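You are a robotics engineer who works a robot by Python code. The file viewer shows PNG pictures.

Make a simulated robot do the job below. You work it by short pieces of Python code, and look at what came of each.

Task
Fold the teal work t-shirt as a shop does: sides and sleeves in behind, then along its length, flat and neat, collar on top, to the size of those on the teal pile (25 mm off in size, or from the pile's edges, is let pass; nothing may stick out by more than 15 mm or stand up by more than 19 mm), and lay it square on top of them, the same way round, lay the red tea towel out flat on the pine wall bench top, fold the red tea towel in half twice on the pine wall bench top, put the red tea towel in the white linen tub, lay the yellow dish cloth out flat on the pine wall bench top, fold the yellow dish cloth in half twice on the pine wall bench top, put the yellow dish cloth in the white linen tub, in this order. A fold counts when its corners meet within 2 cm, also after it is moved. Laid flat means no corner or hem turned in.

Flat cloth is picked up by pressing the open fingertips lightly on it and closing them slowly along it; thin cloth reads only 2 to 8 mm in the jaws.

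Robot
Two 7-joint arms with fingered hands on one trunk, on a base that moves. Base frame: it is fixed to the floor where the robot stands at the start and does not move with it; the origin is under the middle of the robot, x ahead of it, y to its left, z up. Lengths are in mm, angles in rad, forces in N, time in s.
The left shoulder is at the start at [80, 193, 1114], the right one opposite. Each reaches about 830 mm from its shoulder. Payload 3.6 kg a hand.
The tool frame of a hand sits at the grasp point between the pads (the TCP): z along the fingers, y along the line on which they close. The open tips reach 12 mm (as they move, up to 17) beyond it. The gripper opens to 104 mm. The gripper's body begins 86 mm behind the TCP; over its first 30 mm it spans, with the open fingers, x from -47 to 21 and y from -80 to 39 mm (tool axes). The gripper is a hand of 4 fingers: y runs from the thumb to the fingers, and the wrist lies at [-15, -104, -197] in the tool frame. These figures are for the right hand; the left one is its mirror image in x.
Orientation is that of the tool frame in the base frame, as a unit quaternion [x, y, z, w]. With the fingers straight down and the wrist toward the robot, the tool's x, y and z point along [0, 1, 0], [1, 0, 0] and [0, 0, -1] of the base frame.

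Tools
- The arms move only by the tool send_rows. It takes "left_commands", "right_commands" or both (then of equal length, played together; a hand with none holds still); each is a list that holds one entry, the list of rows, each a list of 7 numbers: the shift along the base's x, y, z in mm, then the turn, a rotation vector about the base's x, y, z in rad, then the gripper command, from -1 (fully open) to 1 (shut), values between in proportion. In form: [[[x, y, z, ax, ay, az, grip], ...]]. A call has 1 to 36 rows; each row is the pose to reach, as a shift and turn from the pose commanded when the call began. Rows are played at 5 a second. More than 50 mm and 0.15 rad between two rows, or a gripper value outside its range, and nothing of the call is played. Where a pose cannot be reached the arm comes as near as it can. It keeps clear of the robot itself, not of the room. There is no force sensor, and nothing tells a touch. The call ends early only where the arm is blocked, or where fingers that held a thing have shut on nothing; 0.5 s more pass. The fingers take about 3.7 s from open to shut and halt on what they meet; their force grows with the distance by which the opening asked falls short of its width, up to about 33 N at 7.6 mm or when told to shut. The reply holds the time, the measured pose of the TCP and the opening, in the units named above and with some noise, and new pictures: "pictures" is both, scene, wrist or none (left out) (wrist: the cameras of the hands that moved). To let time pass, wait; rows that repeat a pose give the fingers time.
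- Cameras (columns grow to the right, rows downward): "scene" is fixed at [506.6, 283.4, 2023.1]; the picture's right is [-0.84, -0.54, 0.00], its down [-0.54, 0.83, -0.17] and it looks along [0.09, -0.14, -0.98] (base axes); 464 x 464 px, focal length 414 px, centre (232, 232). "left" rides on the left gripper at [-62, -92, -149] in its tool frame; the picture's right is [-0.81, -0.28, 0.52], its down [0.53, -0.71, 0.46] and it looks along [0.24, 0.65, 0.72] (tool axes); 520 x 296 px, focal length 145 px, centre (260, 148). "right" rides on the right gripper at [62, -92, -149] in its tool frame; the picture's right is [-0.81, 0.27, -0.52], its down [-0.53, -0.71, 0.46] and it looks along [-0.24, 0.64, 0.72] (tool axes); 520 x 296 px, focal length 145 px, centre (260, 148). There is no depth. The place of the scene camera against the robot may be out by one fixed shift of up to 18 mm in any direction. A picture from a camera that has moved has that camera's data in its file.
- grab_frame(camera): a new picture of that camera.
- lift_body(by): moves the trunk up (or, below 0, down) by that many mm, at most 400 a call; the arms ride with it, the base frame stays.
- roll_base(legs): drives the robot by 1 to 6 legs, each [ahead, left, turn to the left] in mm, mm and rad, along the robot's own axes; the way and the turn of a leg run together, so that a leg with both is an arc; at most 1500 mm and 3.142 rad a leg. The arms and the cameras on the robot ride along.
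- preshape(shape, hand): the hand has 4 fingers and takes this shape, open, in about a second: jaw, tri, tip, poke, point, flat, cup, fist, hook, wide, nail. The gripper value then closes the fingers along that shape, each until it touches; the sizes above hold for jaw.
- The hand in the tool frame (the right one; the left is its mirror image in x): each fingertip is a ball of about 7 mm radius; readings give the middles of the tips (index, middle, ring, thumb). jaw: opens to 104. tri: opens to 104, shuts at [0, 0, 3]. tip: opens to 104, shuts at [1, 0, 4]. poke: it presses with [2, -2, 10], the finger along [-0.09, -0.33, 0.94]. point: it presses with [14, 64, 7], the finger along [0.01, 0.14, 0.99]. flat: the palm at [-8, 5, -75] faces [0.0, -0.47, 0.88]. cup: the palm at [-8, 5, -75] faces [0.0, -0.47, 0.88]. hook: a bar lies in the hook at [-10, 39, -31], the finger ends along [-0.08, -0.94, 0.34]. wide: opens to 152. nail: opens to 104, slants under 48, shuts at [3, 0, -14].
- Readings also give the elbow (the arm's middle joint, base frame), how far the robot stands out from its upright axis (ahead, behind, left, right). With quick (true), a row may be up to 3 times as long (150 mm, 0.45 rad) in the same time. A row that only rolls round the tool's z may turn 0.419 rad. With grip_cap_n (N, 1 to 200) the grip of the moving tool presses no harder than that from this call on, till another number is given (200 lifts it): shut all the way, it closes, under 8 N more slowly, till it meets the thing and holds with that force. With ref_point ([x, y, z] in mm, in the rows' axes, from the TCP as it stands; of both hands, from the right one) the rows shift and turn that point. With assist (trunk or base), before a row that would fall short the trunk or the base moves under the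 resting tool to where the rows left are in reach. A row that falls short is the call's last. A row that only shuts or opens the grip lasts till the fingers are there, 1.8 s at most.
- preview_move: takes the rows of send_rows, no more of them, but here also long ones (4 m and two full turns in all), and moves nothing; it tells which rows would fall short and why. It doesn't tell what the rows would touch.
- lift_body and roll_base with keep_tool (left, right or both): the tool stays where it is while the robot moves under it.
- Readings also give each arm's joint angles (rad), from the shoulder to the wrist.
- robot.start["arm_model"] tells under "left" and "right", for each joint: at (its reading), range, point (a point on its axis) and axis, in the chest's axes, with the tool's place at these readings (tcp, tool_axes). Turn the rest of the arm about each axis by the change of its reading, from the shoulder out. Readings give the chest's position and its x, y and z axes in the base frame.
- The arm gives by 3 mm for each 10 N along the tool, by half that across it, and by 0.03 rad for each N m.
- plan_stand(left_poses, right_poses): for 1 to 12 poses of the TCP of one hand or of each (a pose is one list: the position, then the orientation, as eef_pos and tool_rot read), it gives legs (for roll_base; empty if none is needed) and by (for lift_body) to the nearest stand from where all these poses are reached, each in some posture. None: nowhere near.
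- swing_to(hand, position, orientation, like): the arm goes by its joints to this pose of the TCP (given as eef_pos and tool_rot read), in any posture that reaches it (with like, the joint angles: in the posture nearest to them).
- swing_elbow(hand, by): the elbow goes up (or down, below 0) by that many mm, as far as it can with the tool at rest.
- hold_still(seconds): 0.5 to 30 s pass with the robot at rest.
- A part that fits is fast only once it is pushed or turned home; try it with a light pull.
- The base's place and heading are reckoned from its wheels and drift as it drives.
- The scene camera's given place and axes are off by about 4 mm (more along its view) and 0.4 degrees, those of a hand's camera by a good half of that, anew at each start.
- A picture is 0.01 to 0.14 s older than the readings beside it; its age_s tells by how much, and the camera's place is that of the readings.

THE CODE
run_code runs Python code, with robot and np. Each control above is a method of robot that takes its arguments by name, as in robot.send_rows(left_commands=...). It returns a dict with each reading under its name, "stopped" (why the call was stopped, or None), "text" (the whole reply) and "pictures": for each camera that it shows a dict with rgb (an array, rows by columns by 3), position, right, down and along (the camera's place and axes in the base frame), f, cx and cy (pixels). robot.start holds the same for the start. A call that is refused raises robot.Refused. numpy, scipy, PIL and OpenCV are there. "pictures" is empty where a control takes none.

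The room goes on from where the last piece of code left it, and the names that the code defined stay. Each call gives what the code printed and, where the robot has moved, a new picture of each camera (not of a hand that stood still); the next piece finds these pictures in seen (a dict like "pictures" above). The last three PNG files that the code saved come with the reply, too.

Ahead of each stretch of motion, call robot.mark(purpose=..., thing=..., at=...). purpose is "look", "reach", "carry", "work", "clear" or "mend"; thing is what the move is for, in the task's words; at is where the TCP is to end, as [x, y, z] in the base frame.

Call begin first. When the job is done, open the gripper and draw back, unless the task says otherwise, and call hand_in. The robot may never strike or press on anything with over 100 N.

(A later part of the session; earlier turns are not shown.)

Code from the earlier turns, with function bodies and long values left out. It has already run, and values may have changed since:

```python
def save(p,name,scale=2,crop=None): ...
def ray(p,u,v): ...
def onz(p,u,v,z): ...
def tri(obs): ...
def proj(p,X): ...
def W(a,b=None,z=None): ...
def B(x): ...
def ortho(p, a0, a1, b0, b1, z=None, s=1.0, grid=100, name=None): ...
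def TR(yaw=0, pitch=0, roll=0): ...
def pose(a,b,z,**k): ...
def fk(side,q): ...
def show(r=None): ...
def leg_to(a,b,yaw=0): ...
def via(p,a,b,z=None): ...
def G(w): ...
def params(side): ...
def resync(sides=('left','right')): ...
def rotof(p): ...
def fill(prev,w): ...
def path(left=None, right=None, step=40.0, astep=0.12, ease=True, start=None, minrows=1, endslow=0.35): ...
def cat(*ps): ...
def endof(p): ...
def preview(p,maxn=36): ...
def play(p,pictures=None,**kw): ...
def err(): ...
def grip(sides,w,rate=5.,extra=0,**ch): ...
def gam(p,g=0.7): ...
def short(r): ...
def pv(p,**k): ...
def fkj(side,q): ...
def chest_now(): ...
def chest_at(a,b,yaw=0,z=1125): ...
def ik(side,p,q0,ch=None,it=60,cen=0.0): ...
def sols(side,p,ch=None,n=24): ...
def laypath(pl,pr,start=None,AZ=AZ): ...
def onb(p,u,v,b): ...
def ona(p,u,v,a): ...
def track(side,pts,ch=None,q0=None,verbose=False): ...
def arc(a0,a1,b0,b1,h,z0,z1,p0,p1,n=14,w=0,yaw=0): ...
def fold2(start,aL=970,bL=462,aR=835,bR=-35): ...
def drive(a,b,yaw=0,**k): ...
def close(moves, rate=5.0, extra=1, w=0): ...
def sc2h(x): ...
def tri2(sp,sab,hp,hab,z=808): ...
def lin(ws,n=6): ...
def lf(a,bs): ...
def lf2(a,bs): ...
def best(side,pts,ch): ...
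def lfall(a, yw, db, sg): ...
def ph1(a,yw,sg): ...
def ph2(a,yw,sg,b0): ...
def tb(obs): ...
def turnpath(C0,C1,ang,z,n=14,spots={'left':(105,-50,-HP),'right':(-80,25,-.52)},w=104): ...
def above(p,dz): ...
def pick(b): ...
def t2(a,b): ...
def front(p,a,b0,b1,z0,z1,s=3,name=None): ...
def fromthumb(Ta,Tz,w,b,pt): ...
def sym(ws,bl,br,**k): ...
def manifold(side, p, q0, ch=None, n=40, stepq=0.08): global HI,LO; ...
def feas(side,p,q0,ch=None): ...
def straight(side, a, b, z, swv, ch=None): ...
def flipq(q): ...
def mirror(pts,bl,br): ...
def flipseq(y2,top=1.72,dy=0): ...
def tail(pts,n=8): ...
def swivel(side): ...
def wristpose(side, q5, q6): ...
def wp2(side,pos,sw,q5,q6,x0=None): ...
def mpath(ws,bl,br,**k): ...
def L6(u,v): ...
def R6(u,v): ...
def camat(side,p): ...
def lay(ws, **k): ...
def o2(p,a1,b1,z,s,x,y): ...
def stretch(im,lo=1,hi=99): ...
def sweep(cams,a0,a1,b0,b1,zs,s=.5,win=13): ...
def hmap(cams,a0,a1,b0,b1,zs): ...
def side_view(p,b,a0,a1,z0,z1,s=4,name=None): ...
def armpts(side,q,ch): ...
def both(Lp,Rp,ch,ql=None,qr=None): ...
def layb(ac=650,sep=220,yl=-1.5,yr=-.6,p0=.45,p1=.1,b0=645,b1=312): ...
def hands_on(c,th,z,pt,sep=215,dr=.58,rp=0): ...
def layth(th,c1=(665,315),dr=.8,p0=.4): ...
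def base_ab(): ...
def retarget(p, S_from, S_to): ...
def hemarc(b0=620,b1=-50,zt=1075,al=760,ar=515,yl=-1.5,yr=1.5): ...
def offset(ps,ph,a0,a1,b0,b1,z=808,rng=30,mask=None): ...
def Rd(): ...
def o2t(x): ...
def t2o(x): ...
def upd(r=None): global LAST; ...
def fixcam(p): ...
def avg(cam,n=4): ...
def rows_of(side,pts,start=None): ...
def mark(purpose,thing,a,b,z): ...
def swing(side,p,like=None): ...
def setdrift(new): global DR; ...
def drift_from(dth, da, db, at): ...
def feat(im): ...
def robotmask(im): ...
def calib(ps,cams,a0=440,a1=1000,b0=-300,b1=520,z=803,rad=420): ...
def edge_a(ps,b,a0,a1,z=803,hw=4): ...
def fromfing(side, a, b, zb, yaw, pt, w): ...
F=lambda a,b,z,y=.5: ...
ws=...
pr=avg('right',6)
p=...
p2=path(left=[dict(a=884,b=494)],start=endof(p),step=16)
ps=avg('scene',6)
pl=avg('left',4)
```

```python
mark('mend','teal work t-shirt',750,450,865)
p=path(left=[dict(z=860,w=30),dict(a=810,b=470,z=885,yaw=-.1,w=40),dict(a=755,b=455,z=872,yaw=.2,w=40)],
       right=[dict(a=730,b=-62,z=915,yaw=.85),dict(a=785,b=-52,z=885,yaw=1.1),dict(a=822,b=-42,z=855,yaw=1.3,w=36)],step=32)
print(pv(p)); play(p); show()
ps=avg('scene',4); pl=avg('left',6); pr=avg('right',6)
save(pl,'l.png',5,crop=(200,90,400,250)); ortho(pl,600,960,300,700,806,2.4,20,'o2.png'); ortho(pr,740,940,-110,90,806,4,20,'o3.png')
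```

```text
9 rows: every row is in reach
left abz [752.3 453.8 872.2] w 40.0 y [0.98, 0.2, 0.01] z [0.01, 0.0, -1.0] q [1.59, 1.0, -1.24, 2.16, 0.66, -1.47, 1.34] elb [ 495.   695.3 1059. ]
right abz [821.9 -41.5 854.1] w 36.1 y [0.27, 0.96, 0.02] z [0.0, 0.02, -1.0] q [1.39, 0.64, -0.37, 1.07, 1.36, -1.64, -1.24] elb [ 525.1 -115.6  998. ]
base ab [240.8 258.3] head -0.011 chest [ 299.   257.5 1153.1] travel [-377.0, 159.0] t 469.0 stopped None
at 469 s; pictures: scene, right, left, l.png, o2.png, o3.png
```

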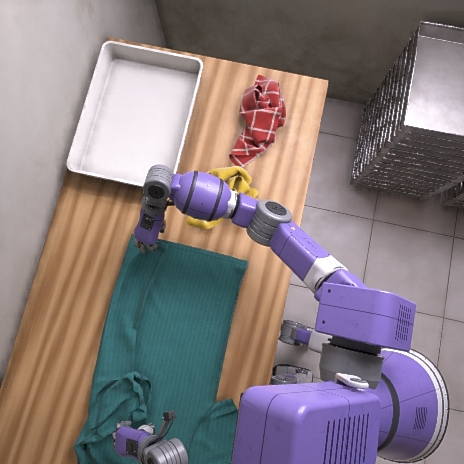

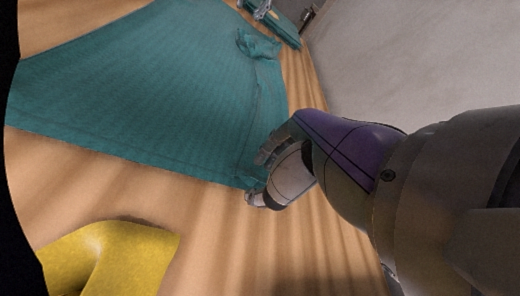

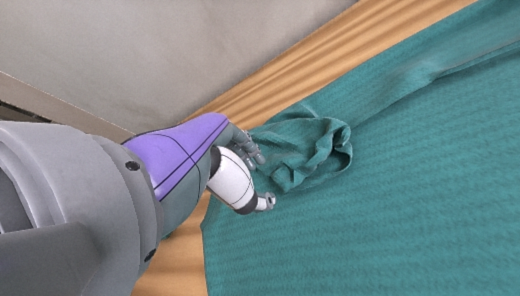

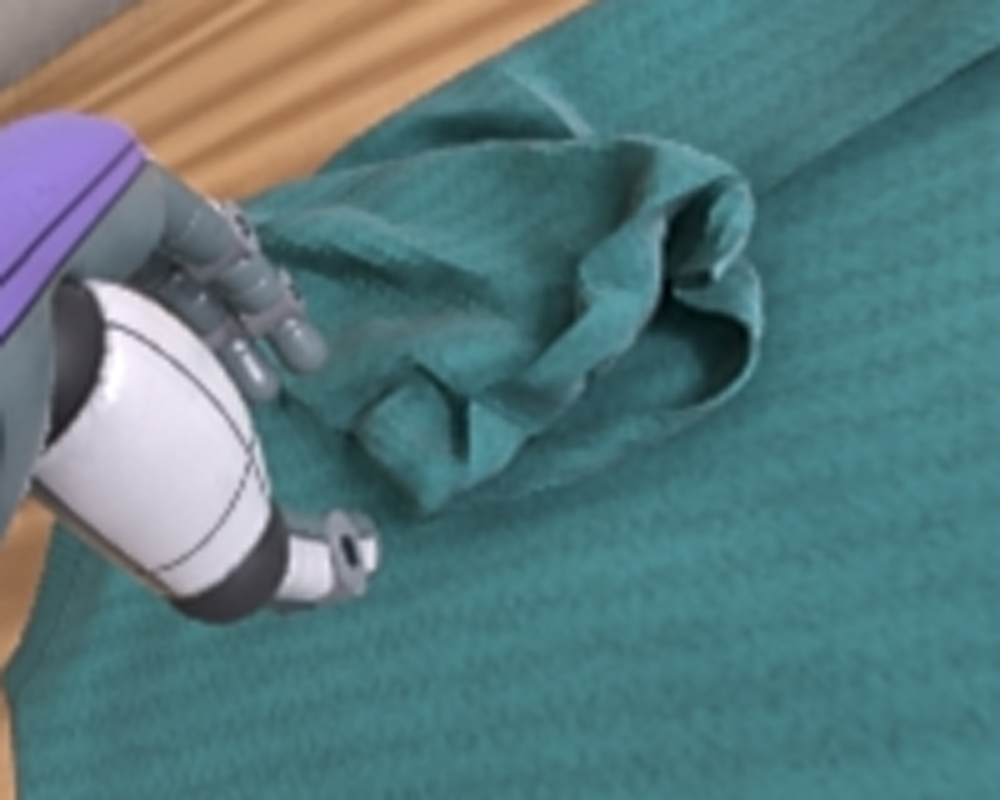

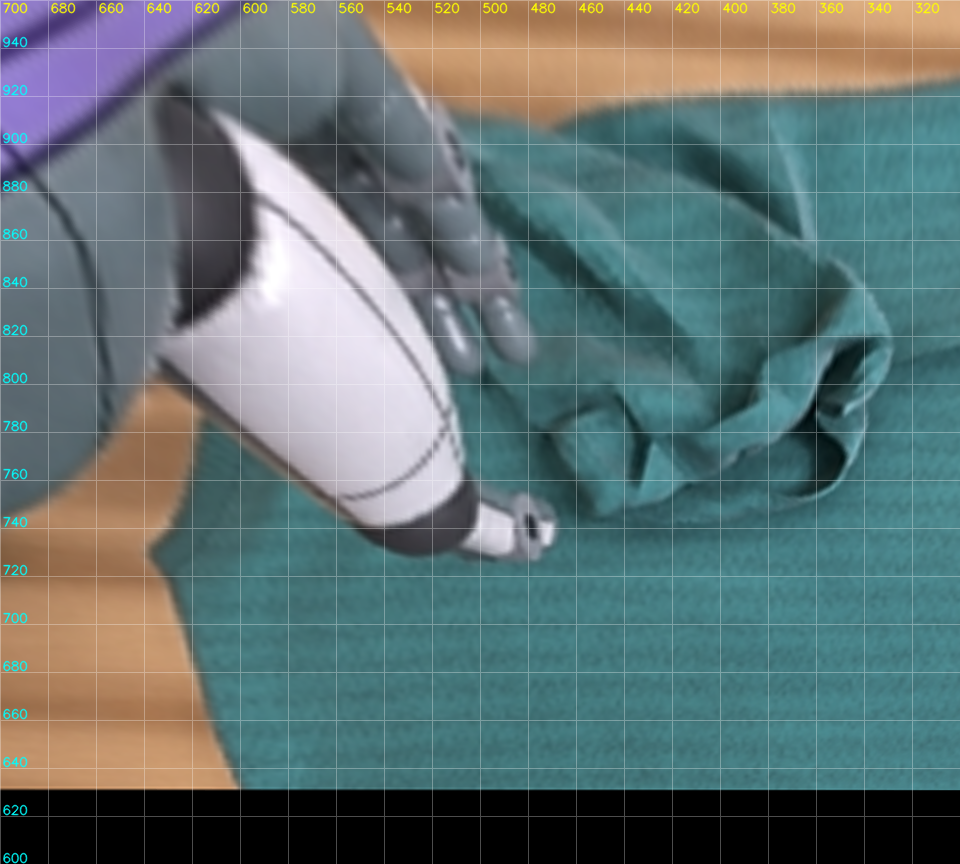

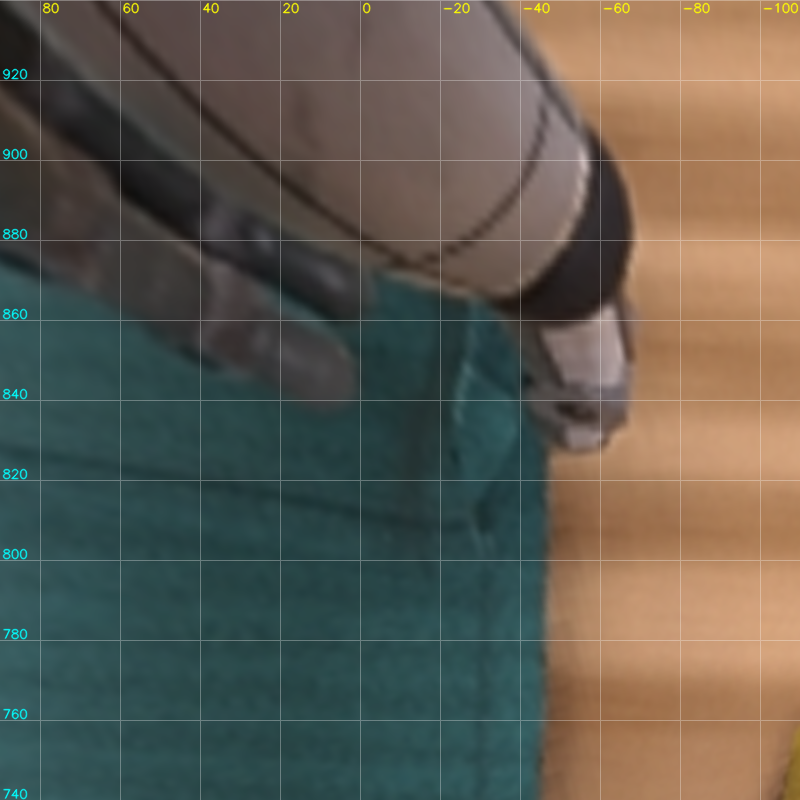

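```python
p1=path(left=[dict(a=752,b=448,z=842,yaw=.45,w=26),dict(z=816.5)],right=[dict(a=823,b=-30,z=842,w=28),dict(z=820.5)],step=18)
play(p1); show()
play(close({'left':dict(a=760,b=452),'right':dict(a=826,b=-18)},rate=5,extra=1),grip_cap_n=20); show()
play(path(left=[dict(a=780,b=456,z=870,yaw=.35)],right=[dict(a=836,b=-22,z=848)],step=20)); show()
pl=avg('left',4); pr=avg('right',4); save(pl,'l.png',2); save(pr,'r.png',2)
```

```text
left abz [748.9 447.4 817. ] w 25.7 y [0.9, 0.43, 0.01] z [0.01, 0.0, -1.0] q [1.48, 0.87, -1.28, 2.08, 0.48, -1.6, 1.6] elb [ 507.3  669.  1022. ]
right abz [822.9 -30.2 819.4] w 27.8 y [0.27, 0.96, 0.02] z [0.0, 0.02, -1.0] q [1.35, 0.61, -0.38, 1.04, 1.34, -1.58, -1.28] elb [ 522.6 -107.3  985. ]
base ab [240.8 258.3] head -0.011 chest [ 298.8  257.4 1153.1] travel [-377.0, 159.0] t 470.7 stopped None
left abz [757.2 450.8 817. ] w 6.8 y [0.9, 0.43, 0.01] z [0.01, 0.0, -1.0] q [1.51, 0.88, -1.31, 2.05, 0.5, -1.57, 1.59] elb [ 510.5  669.  1027. ]
right abz [825.7 -18.3 819.7] w 0.0 y [0.27, 0.96, 0.02] z [0.0, 0.02, -1.0] q [1.35, 0.59, -0.38, 1.06, 1.33, -1.57, -1.25] elb [ 524.2 -102.6  982. ]
base ab [240.9 258.2] head -0.011 chest [ 298.9  257.4 1152.9] travel [-377.0, 159.0] t 472.6 stopped None
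left abz [777.5 454.7 870.4] w 1.3 y [0.94, 0.35, 0.01] z [0.01, 0.0, -1.0] q [1.6, 0.9, -1.23, 2.05, 0.63, -1.56, 1.42] elb [ 515.9  675.7 1050. ]
right abz [835.4 -22.6 846.7] w 0.0 y [0.27, 0.96, 0.02] z [0.0, 0.02, -1.0] q [1.42, 0.58, -0.39, 1.02, 1.32, -1.61, -1.24] elb [ 536.2 -101.4  998. ]
base ab [240.9 258.2] head -0.011 chest [ 299.   257.5 1152.9] travel [-377.0, 159.0] t 474.1 stopped None
at 474 s; pictures: scene, right, left, l.png, r.png
```

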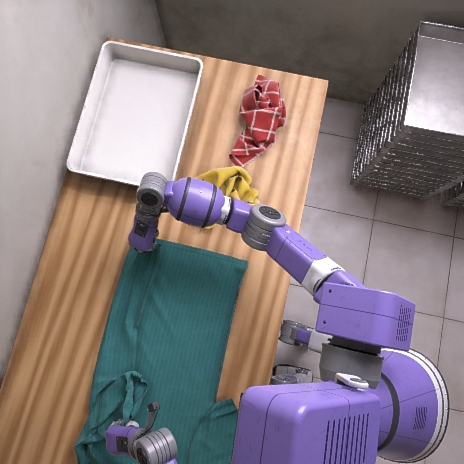

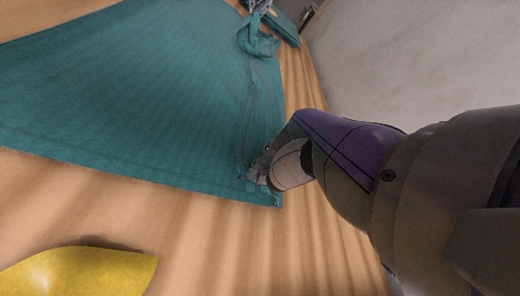

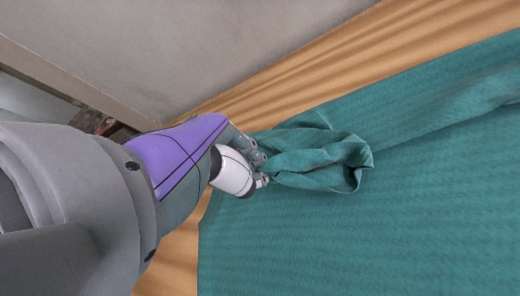

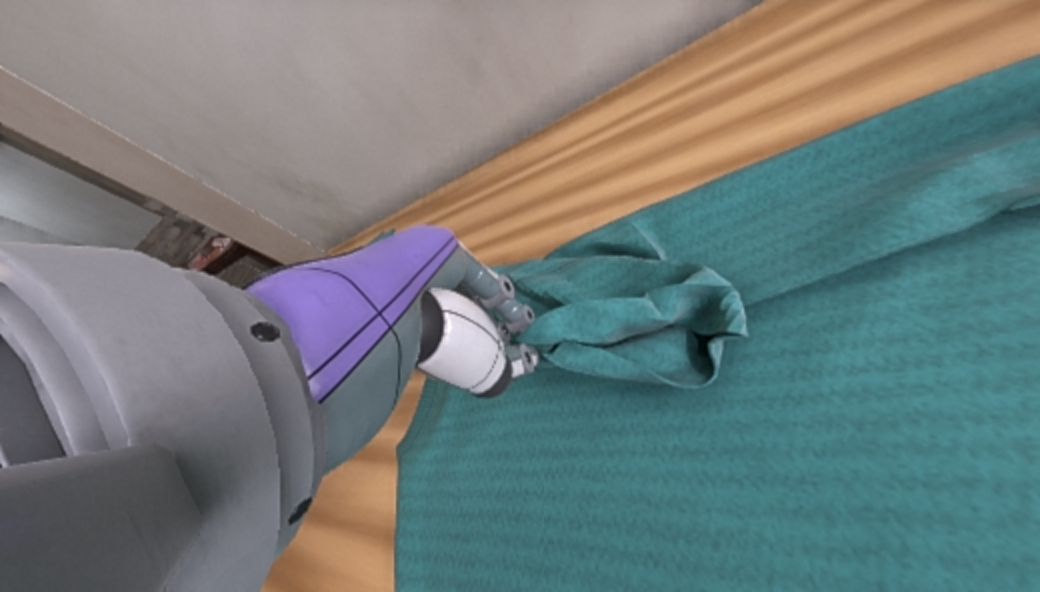

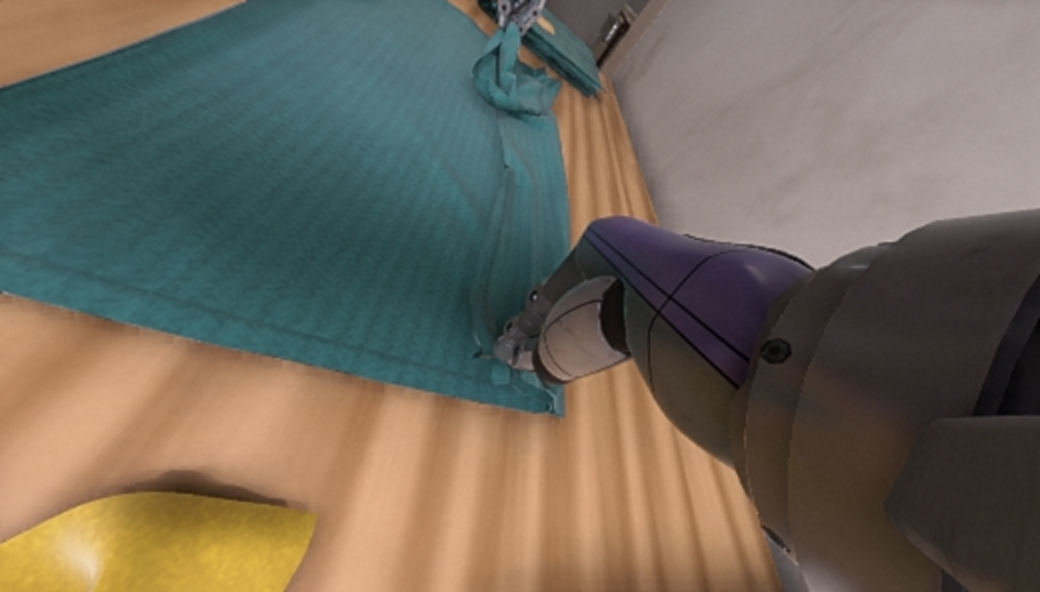

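```python
pr=avg('right',8); save(pr,'r.png',8,crop=(210,130,320,220)); ortho(pr,740,940,-110,90,806,4,20,'o3.png')
```

```text
at 474 s; pictures: r.png, o3.png
```

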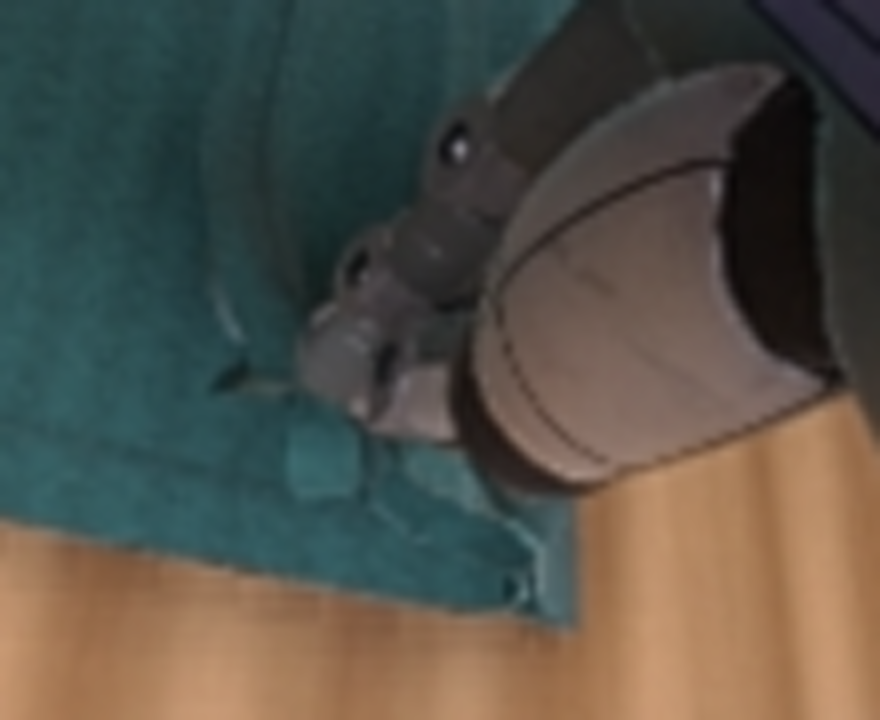

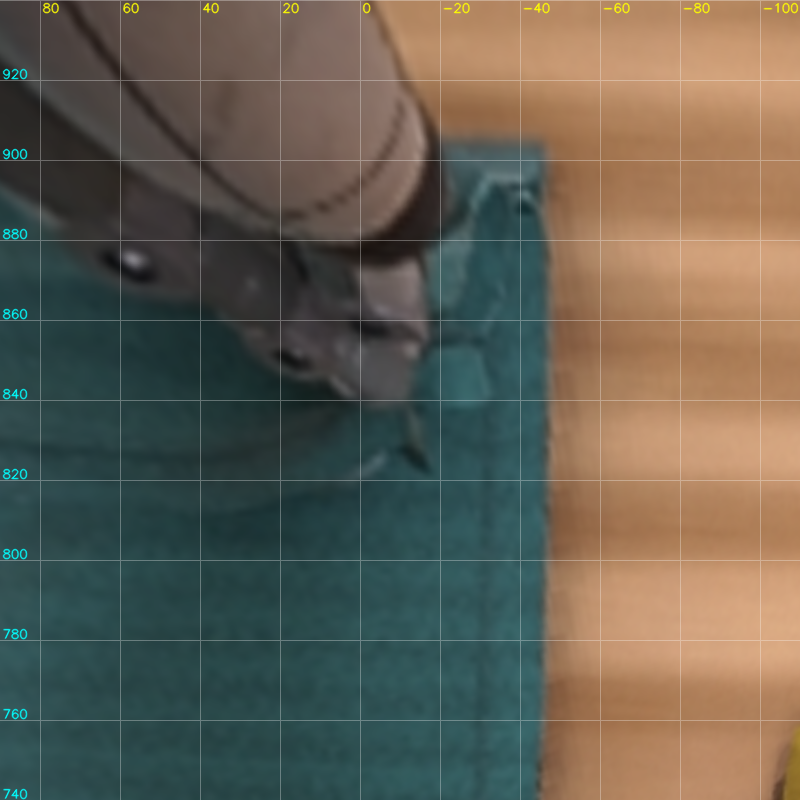

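```python
mark('mend','teal work t-shirt',1030,470,975)
p=path(left=[dict(a=845,b=464,z=985,yaw=.2,pitch=.05),dict(a=915,b=470,z=1055,yaw=.1,pitch=.15),dict(a=985,z=1030,yaw=0,pitch=.3),dict(a=1035,z=978,pitch=.4)],
       right=[dict(a=862,b=-24,z=875,yaw=1.2),dict(a=895,b=-25,z=892,yaw=1.1),dict(a=922,z=888,yaw=1.0),dict(a=942,z=876,yaw=.9)],step=30)
print(pv(p))
```

```text
15 rows: right hand would fall short: row 14, 15 (row 14: the arm is stretched; short by 4.0 mm and 0.017 rad; the last pose is in reach with the trunk moved by -50.0 mm; with assist the robot looks for a place from which the rows are in r
at 474 s; pictures: scene
```

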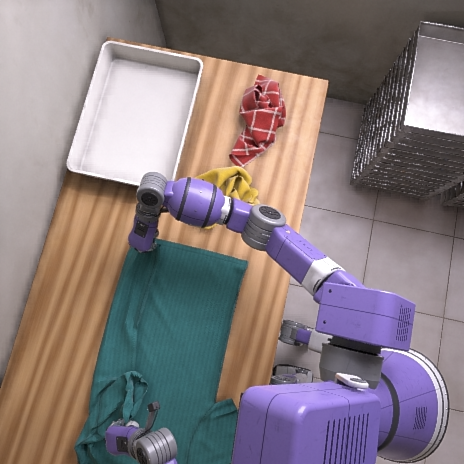

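```python
p=path(left=[dict(a=845,b=464,z=985,yaw=.2,pitch=.05),dict(a=915,b=470,z=1055,yaw=.1,pitch=.15),dict(a=985,z=1030,yaw=0,pitch=.3),dict(a=1035,z=978,pitch=.4)],
       right=[dict(a=862,b=-24,z=875,yaw=1.15),dict(a=895,b=-25,z=892,yaw=.95,pitch=.08),dict(a=922,z=888,yaw=.8,pitch=.14),dict(a=940,z=876,yaw=.7,pitch=.2)],step=30)
t=pv(p); print(t)
if 'every row' in t:
    play(p); show()
    ps=avg('scene',6); ortho(ps,380,1160,-150,660,805,1.3,50,'o.png')
    pl=avg('left',4); pr=avg('right',4); save(pl,'l.png',2); save(pr,'r.png',2)
```

```text
15 rows: every row is in reach
left abz [1032.   469.5  977.8] w 0.5 y [0.92, 0.0, 0.39] z [0.39, -0.0, -0.92] q [1.82, 0.56, -1.12, 1.1, 0.66, -0.83, 0.66] elb [ 592.5  589.8 1082. ]
right abz [939.8 -25.1 874.6] w 0.0 y [0.75, 0.63, 0.2] z [0.16, 0.12, -0.98] q [1.49, 0.49, -0.3, 0.87, 1.16, -1.2, -0.87] elb [ 557.5  -79.  1008. ]
base ab [240.8 258.3] head -0.011 chest [ 299.   257.5 1153.2] travel [-377.0, 159.0] t 477.8 stopped None
at 478 s; pictures: scene, right, left, o.png, l.png, r.png
```

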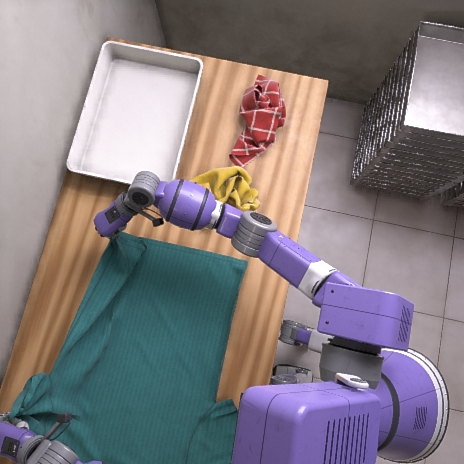

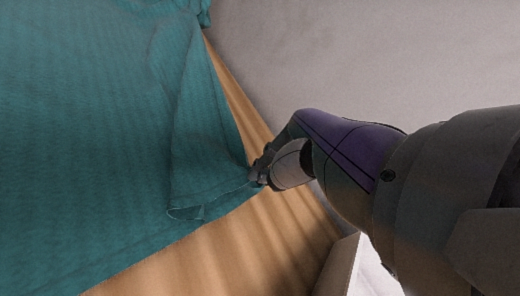

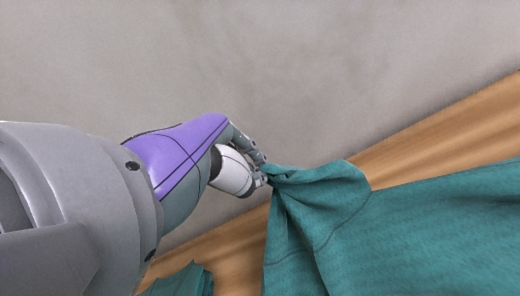

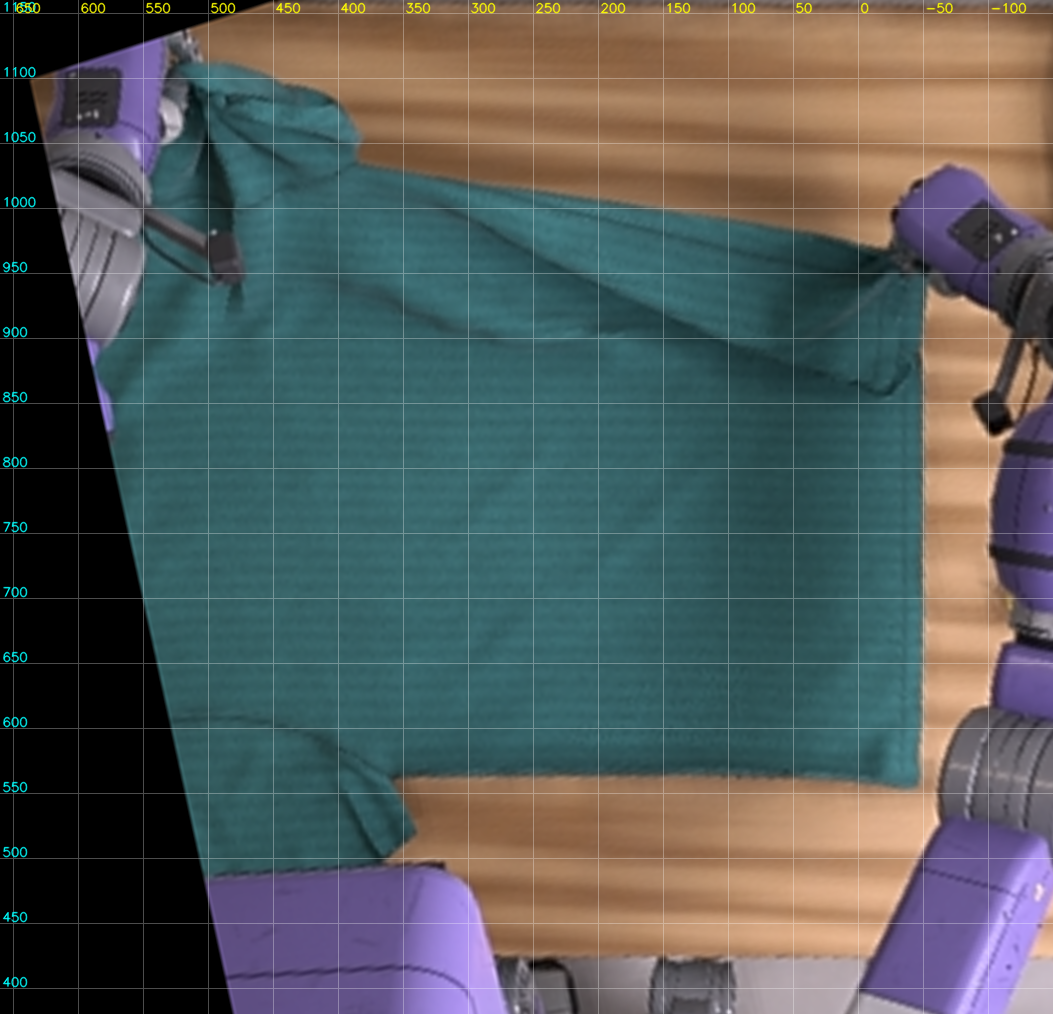

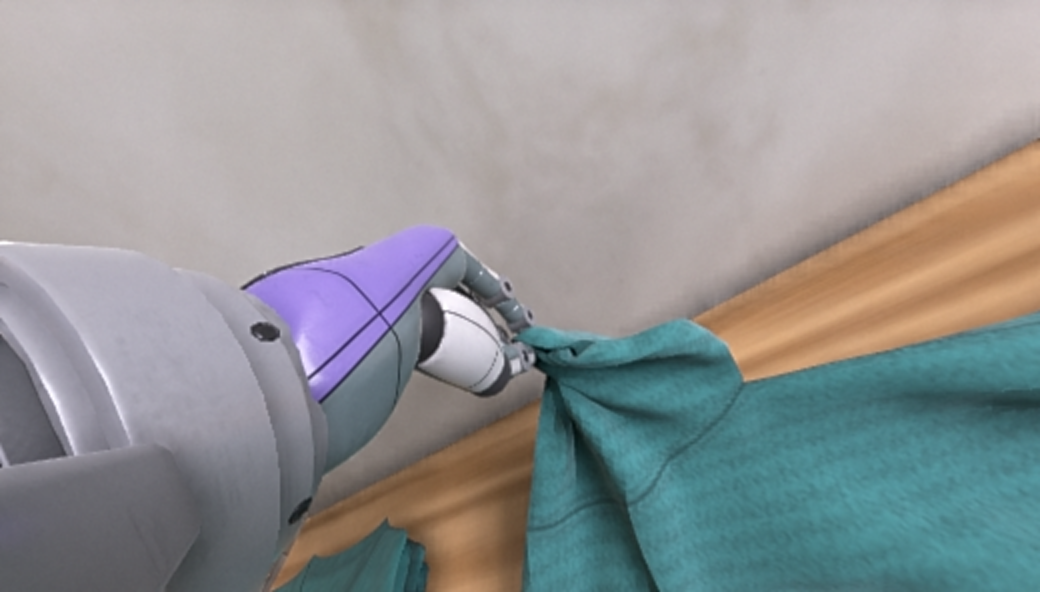

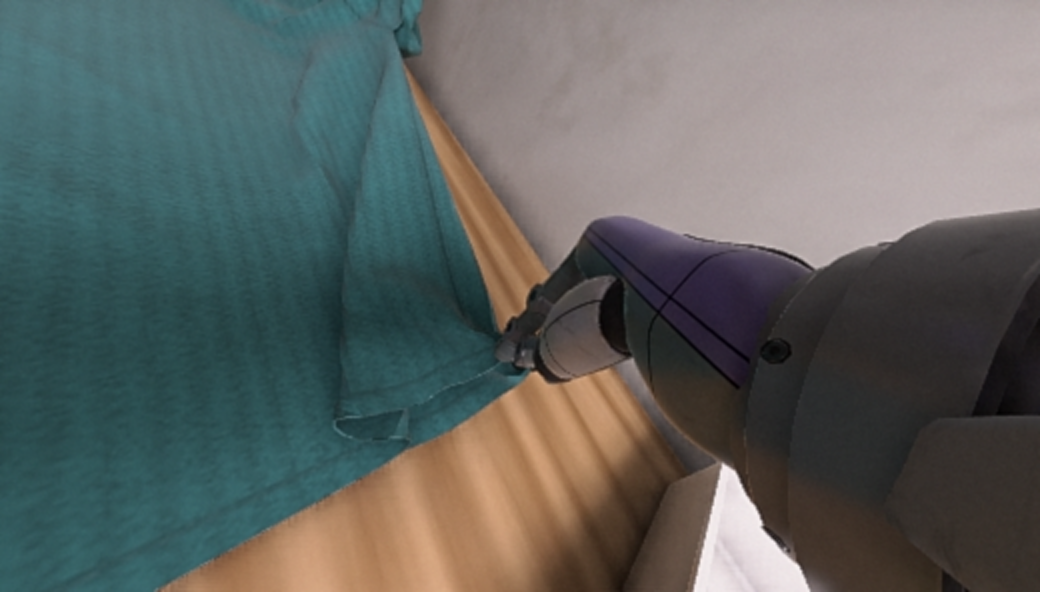

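```python
mark('work','teal work t-shirt',750,470,835)
p=path(left=[dict(a=990,z=1003,pitch=.3),dict(a=925,z=1012,pitch=.18),dict(a=850,z=988,pitch=.05,yaw=.1),dict(a=788,z=928,pitch=0,yaw=.2),dict(a=758,z=872,yaw=.3,pitch=-.05),dict(a=748,z=838,yaw=.3)],
       right=[dict(a=928,z=885,yaw=.8,pitch=.15),dict(a=910,z=889,yaw=.9,pitch=.1),dict(a=888,z=880,yaw=1.05,pitch=.05),dict(a=868,z=860,yaw=1.2,pitch=.015),dict(a=856,b=-27,z=840,yaw=1.28),dict(a=851,b=-28,z=828,yaw=1.3)],step=28)
t=pv(p); print(t)
if 'every row' in t:
    play(p); show()
    ps=avg('scene',6); ortho(ps,380,1060,-150,660,805,1.4,50,'o.png')
    pl=avg('left',4); pr=avg('right',4); save(pl,'l.png',2); save(pr,'r.png',2)
    for b in (560,540,500,460,420,380,340,300,240,180,120,60,0,-30): print(b,edge_a(ps,b,520,600),edge_a(ps,b,880,990,z=807))
```

```text
16 rows: every row is in reach
left abz [745.2 469.1 837.7] w 0.5 y [0.95, 0.29, -0.06] z [-0.06, -0.02, -1.0] q [1.53, 1.0, -1.25, 2.1, 0.66, -1.46, 1.4] elb [ 488.7  695.3 1049. ]
right abz [850.6 -28.4 826.8] w 0.0 y [0.27, 0.96, 0.02] z [0.01, 0.02, -1.0] q [1.47, 0.53, -0.39, 0.83, 1.28, -1.58, -1.36] elb [ 550.5  -87.2 1006. ]
base ab [240.9 258.2] head -0.011 chest [ 299.   257.5 1153.4] travel [-377.0, 159.0] t 482.0 stopped None
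560 [] [913.5]
540 [] [913.1]
500 [599.7, 543.8, 523.7] [909.8]
460 [593.5, 577.7, 576.9, 569.6, 563.5, 549.1] [914.8]
420 [599.4, 584.0, 572.2, 566.5] [910.3]
380 [579.8, 566.7, 565.8, 551.9, 551.3, 551.2, 533.0] [907.8]
340 [563.9] [904.2]
300 [563.5] [906.4]
240 [564.1] [907.5]
180 [564.2] [910.6]
120 [564.0] [912.0]
60 [562.8] [909.5]
0 [558.7] [909.2]
-30 [554.7] [922.4]
at 482 s; pictures: scene, right, left, o.png, l.png, r.png
```

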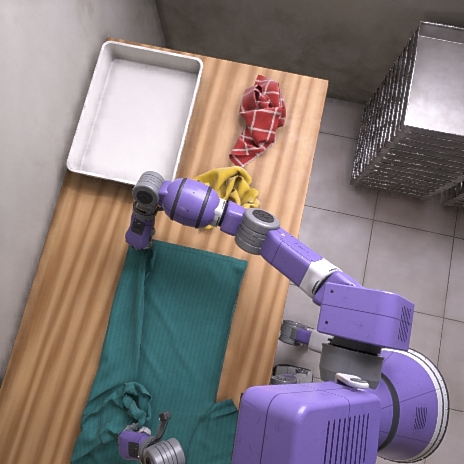

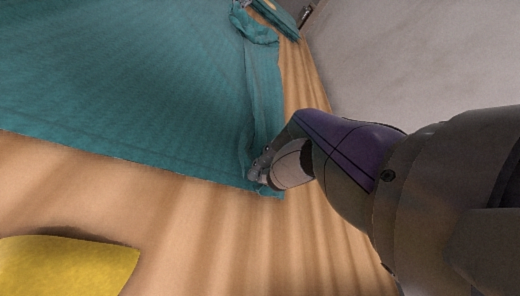

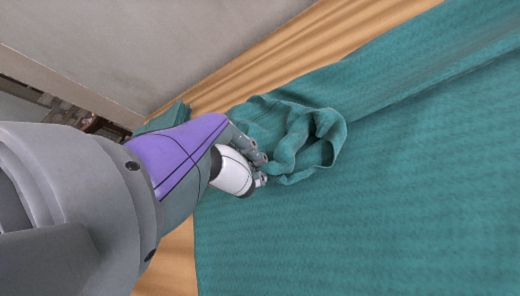

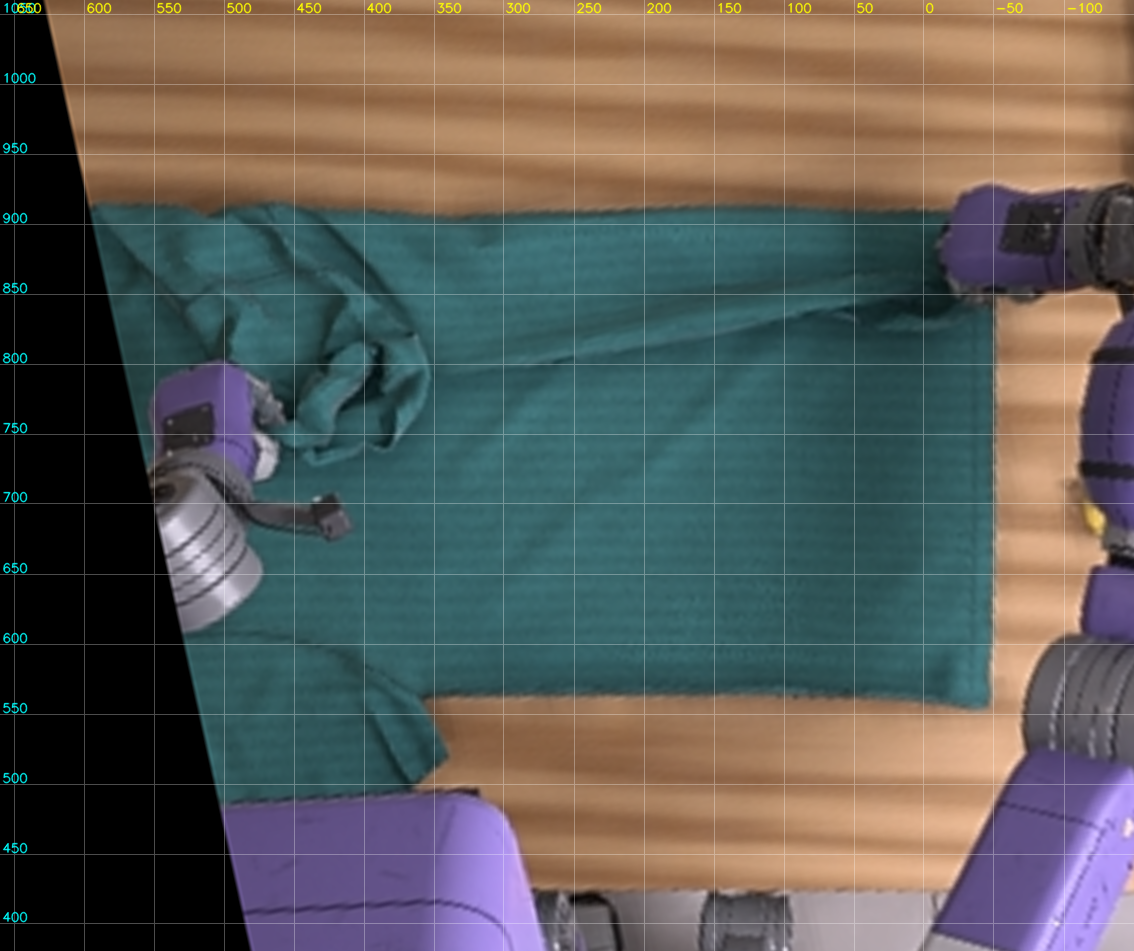

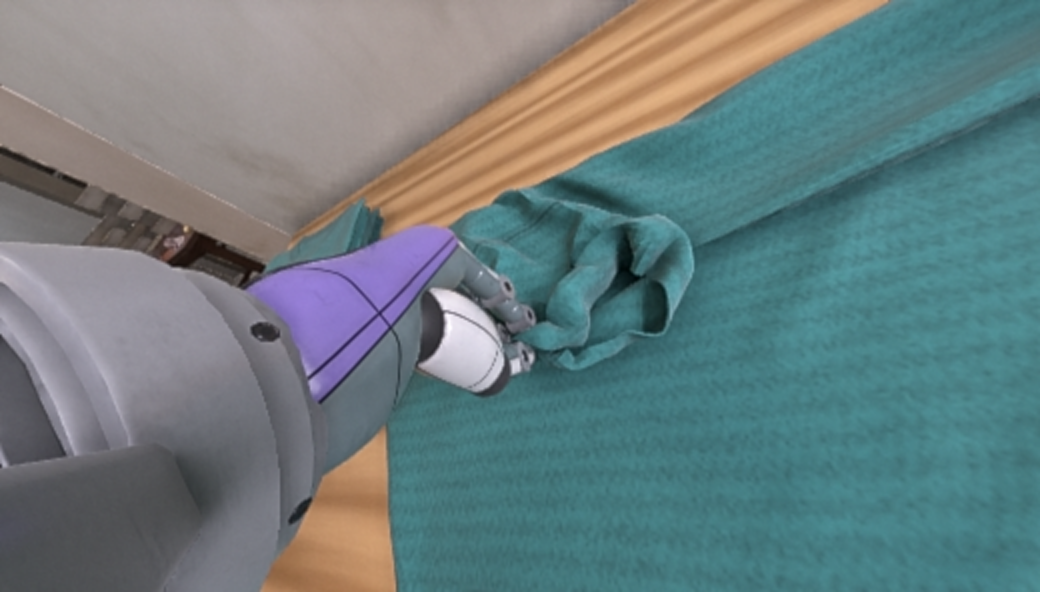

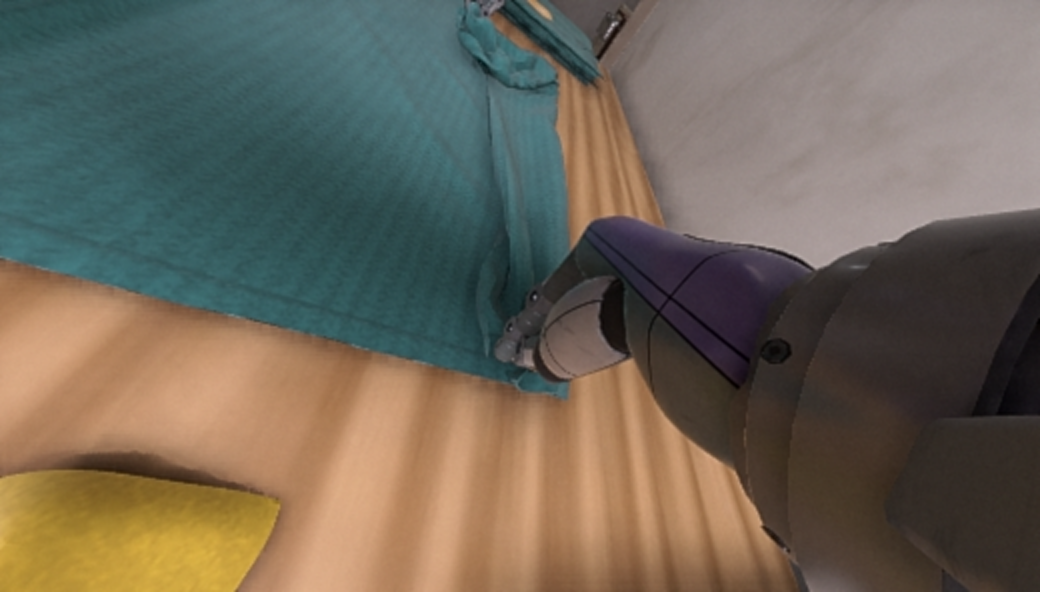

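```python
p=path(left=[dict(a=712,b=464,z=834)],right=[dict(a=824,b=-31,z=826)],step=14)
play(p); show()
ps=avg('scene',6); ortho(ps,380,1060,-150,660,805,1.4,50,'o.png')
pl=avg('left',4); pr=avg('right',4); save(pl,'l.png',2)
for b in (560,540,500,460,420,380,340,300,240,180,120,60,0,-30): print(b,edge_a(ps,b,870,990,z=807))
```

```text
left abz [709.3 463.4 833.9] w 0.5 y [0.95, 0.29, -0.06] z [-0.06, -0.02, -1.0] q [1.48, 1.04, -1.26, 2.24, 0.61, -1.51, 1.47] elb [ 474.8  704.2 1047. ]
right abz [823.9 -31.6 824.9] w 0.0 y [0.27, 0.96, 0.02] z [0.01, 0.02, -1.0] q [1.35, 0.6, -0.35, 1.04, 1.32, -1.6, -1.28] elb [ 523.3 -105.4  985. ]
base ab [240.8 258.3] head -0.011 chest [ 299.   257.6 1153.4] travel [-377.0, 159.0] t 483.6 stopped None
560 [901.1]
540 [899.4]
500 [896.7]
460 [897.2]
420 [898.1]
380 [895.5]
340 [896.1]
300 [893.6]
240 [895.5]
180 [896.7]
120 [898.5]
60 [894.9]
0 [893.2]
-30 [895.3]
at 484 s; pictures: scene, right, left, o.png, l.png
```

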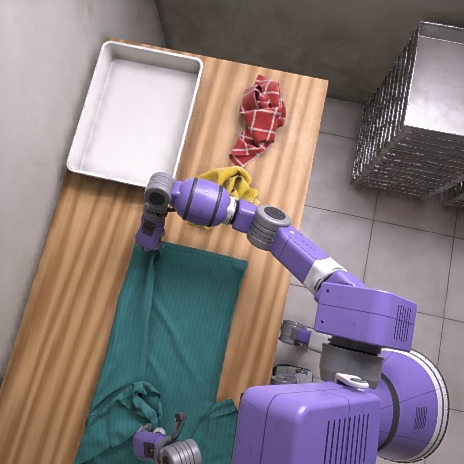

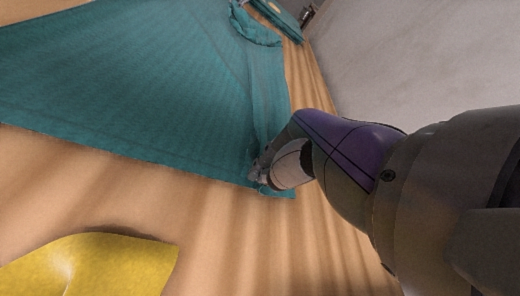

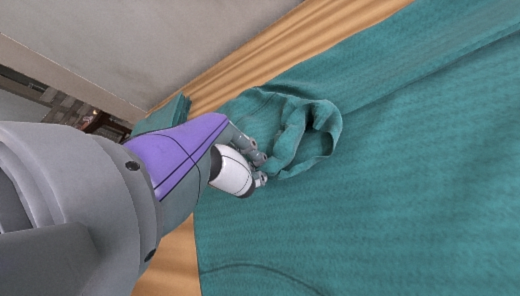

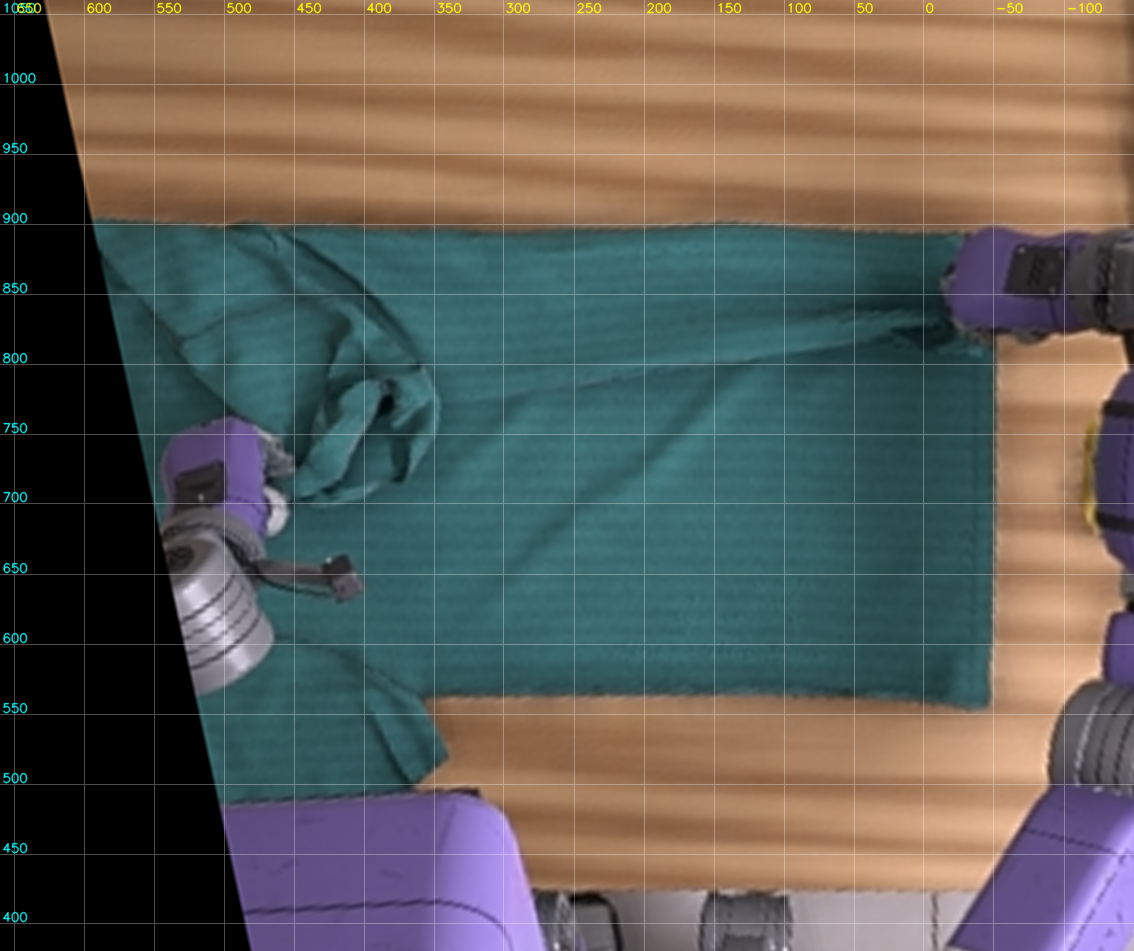

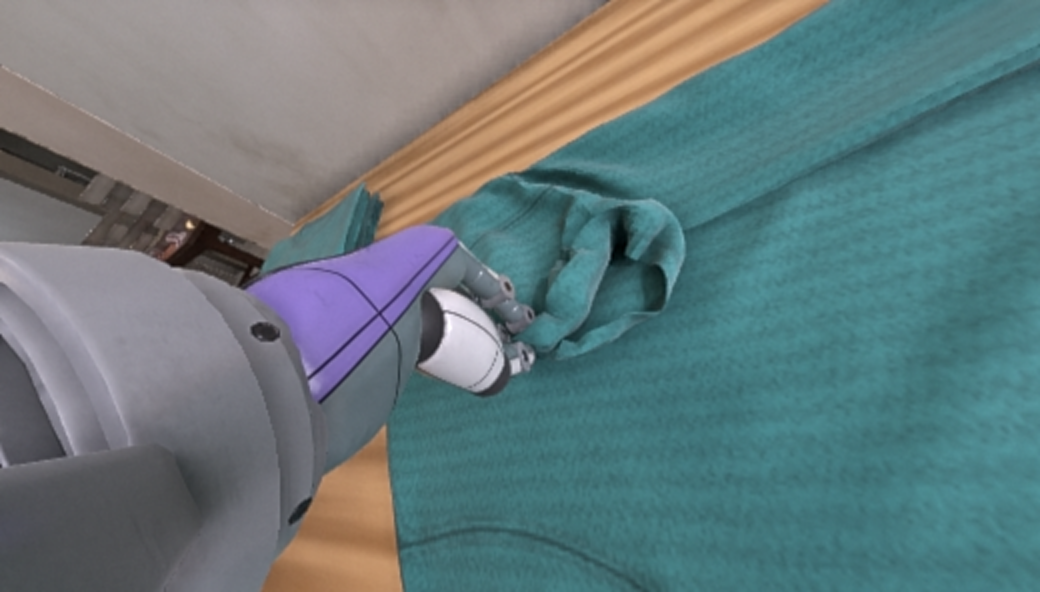

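```python
mark('mend','teal work t-shirt',722,468,833)
def seg(ws_l,ws_r,**k): return path(left=ws_l,right=ws_r,**k)
pA=seg([dict(a=800,b=468,z=940,yaw=.2),dict(a=895,b=470,z=1040,yaw=.1,pitch=.12),dict(a=975,z=985,yaw=0,pitch=.3),dict(a=1050,z=915,pitch=.48)],
       [dict(a=858,b=-30,z=862,yaw=1.15),dict(a=893,b=-29,z=892,yaw=.95,pitch=.1),dict(a=928,z=866,yaw=.75,pitch=.22),dict(a=958,z=842,yaw=.6,pitch=.32)],step=34)
t=pv(pA); print(t)
if 'every row' in t:
    play(pA); show()
    ps=avg('scene',6); ortho(ps,380,1160,-150,660,805,1.3,50,'o.png')
    pl=avg('left',4); pr=avg('right',4); save(pl,'l.png',2); save(pr,'r.png',2)
```

```text
16 rows: every row is in reach
left abz [1047.6  469.   915.3] w 0.3 y [0.89, -0.0, 0.46] z [0.46, -0.0, -0.89] q [1.71, 0.51, -1.13, 0.99, 0.48, -0.61, 0.77] elb [ 589.9  575.8 1049. ]
right abz [957.6 -29.4 840.7] w 0.0 y [0.78, 0.54, 0.32] z [0.26, 0.18, -0.95] q [1.42, 0.44, -0.2, 0.8, 1.18, -1.03, -0.96] elb [550.9 -67.3 988. ]
base ab [240.9 258.2] head -0.011 chest [ 298.9  257.4 1153.8] travel [-377.0, 159.0] t 487.3 stopped None
at 488 s; pictures: scene, right, left, o.png, l.png, r.png
```

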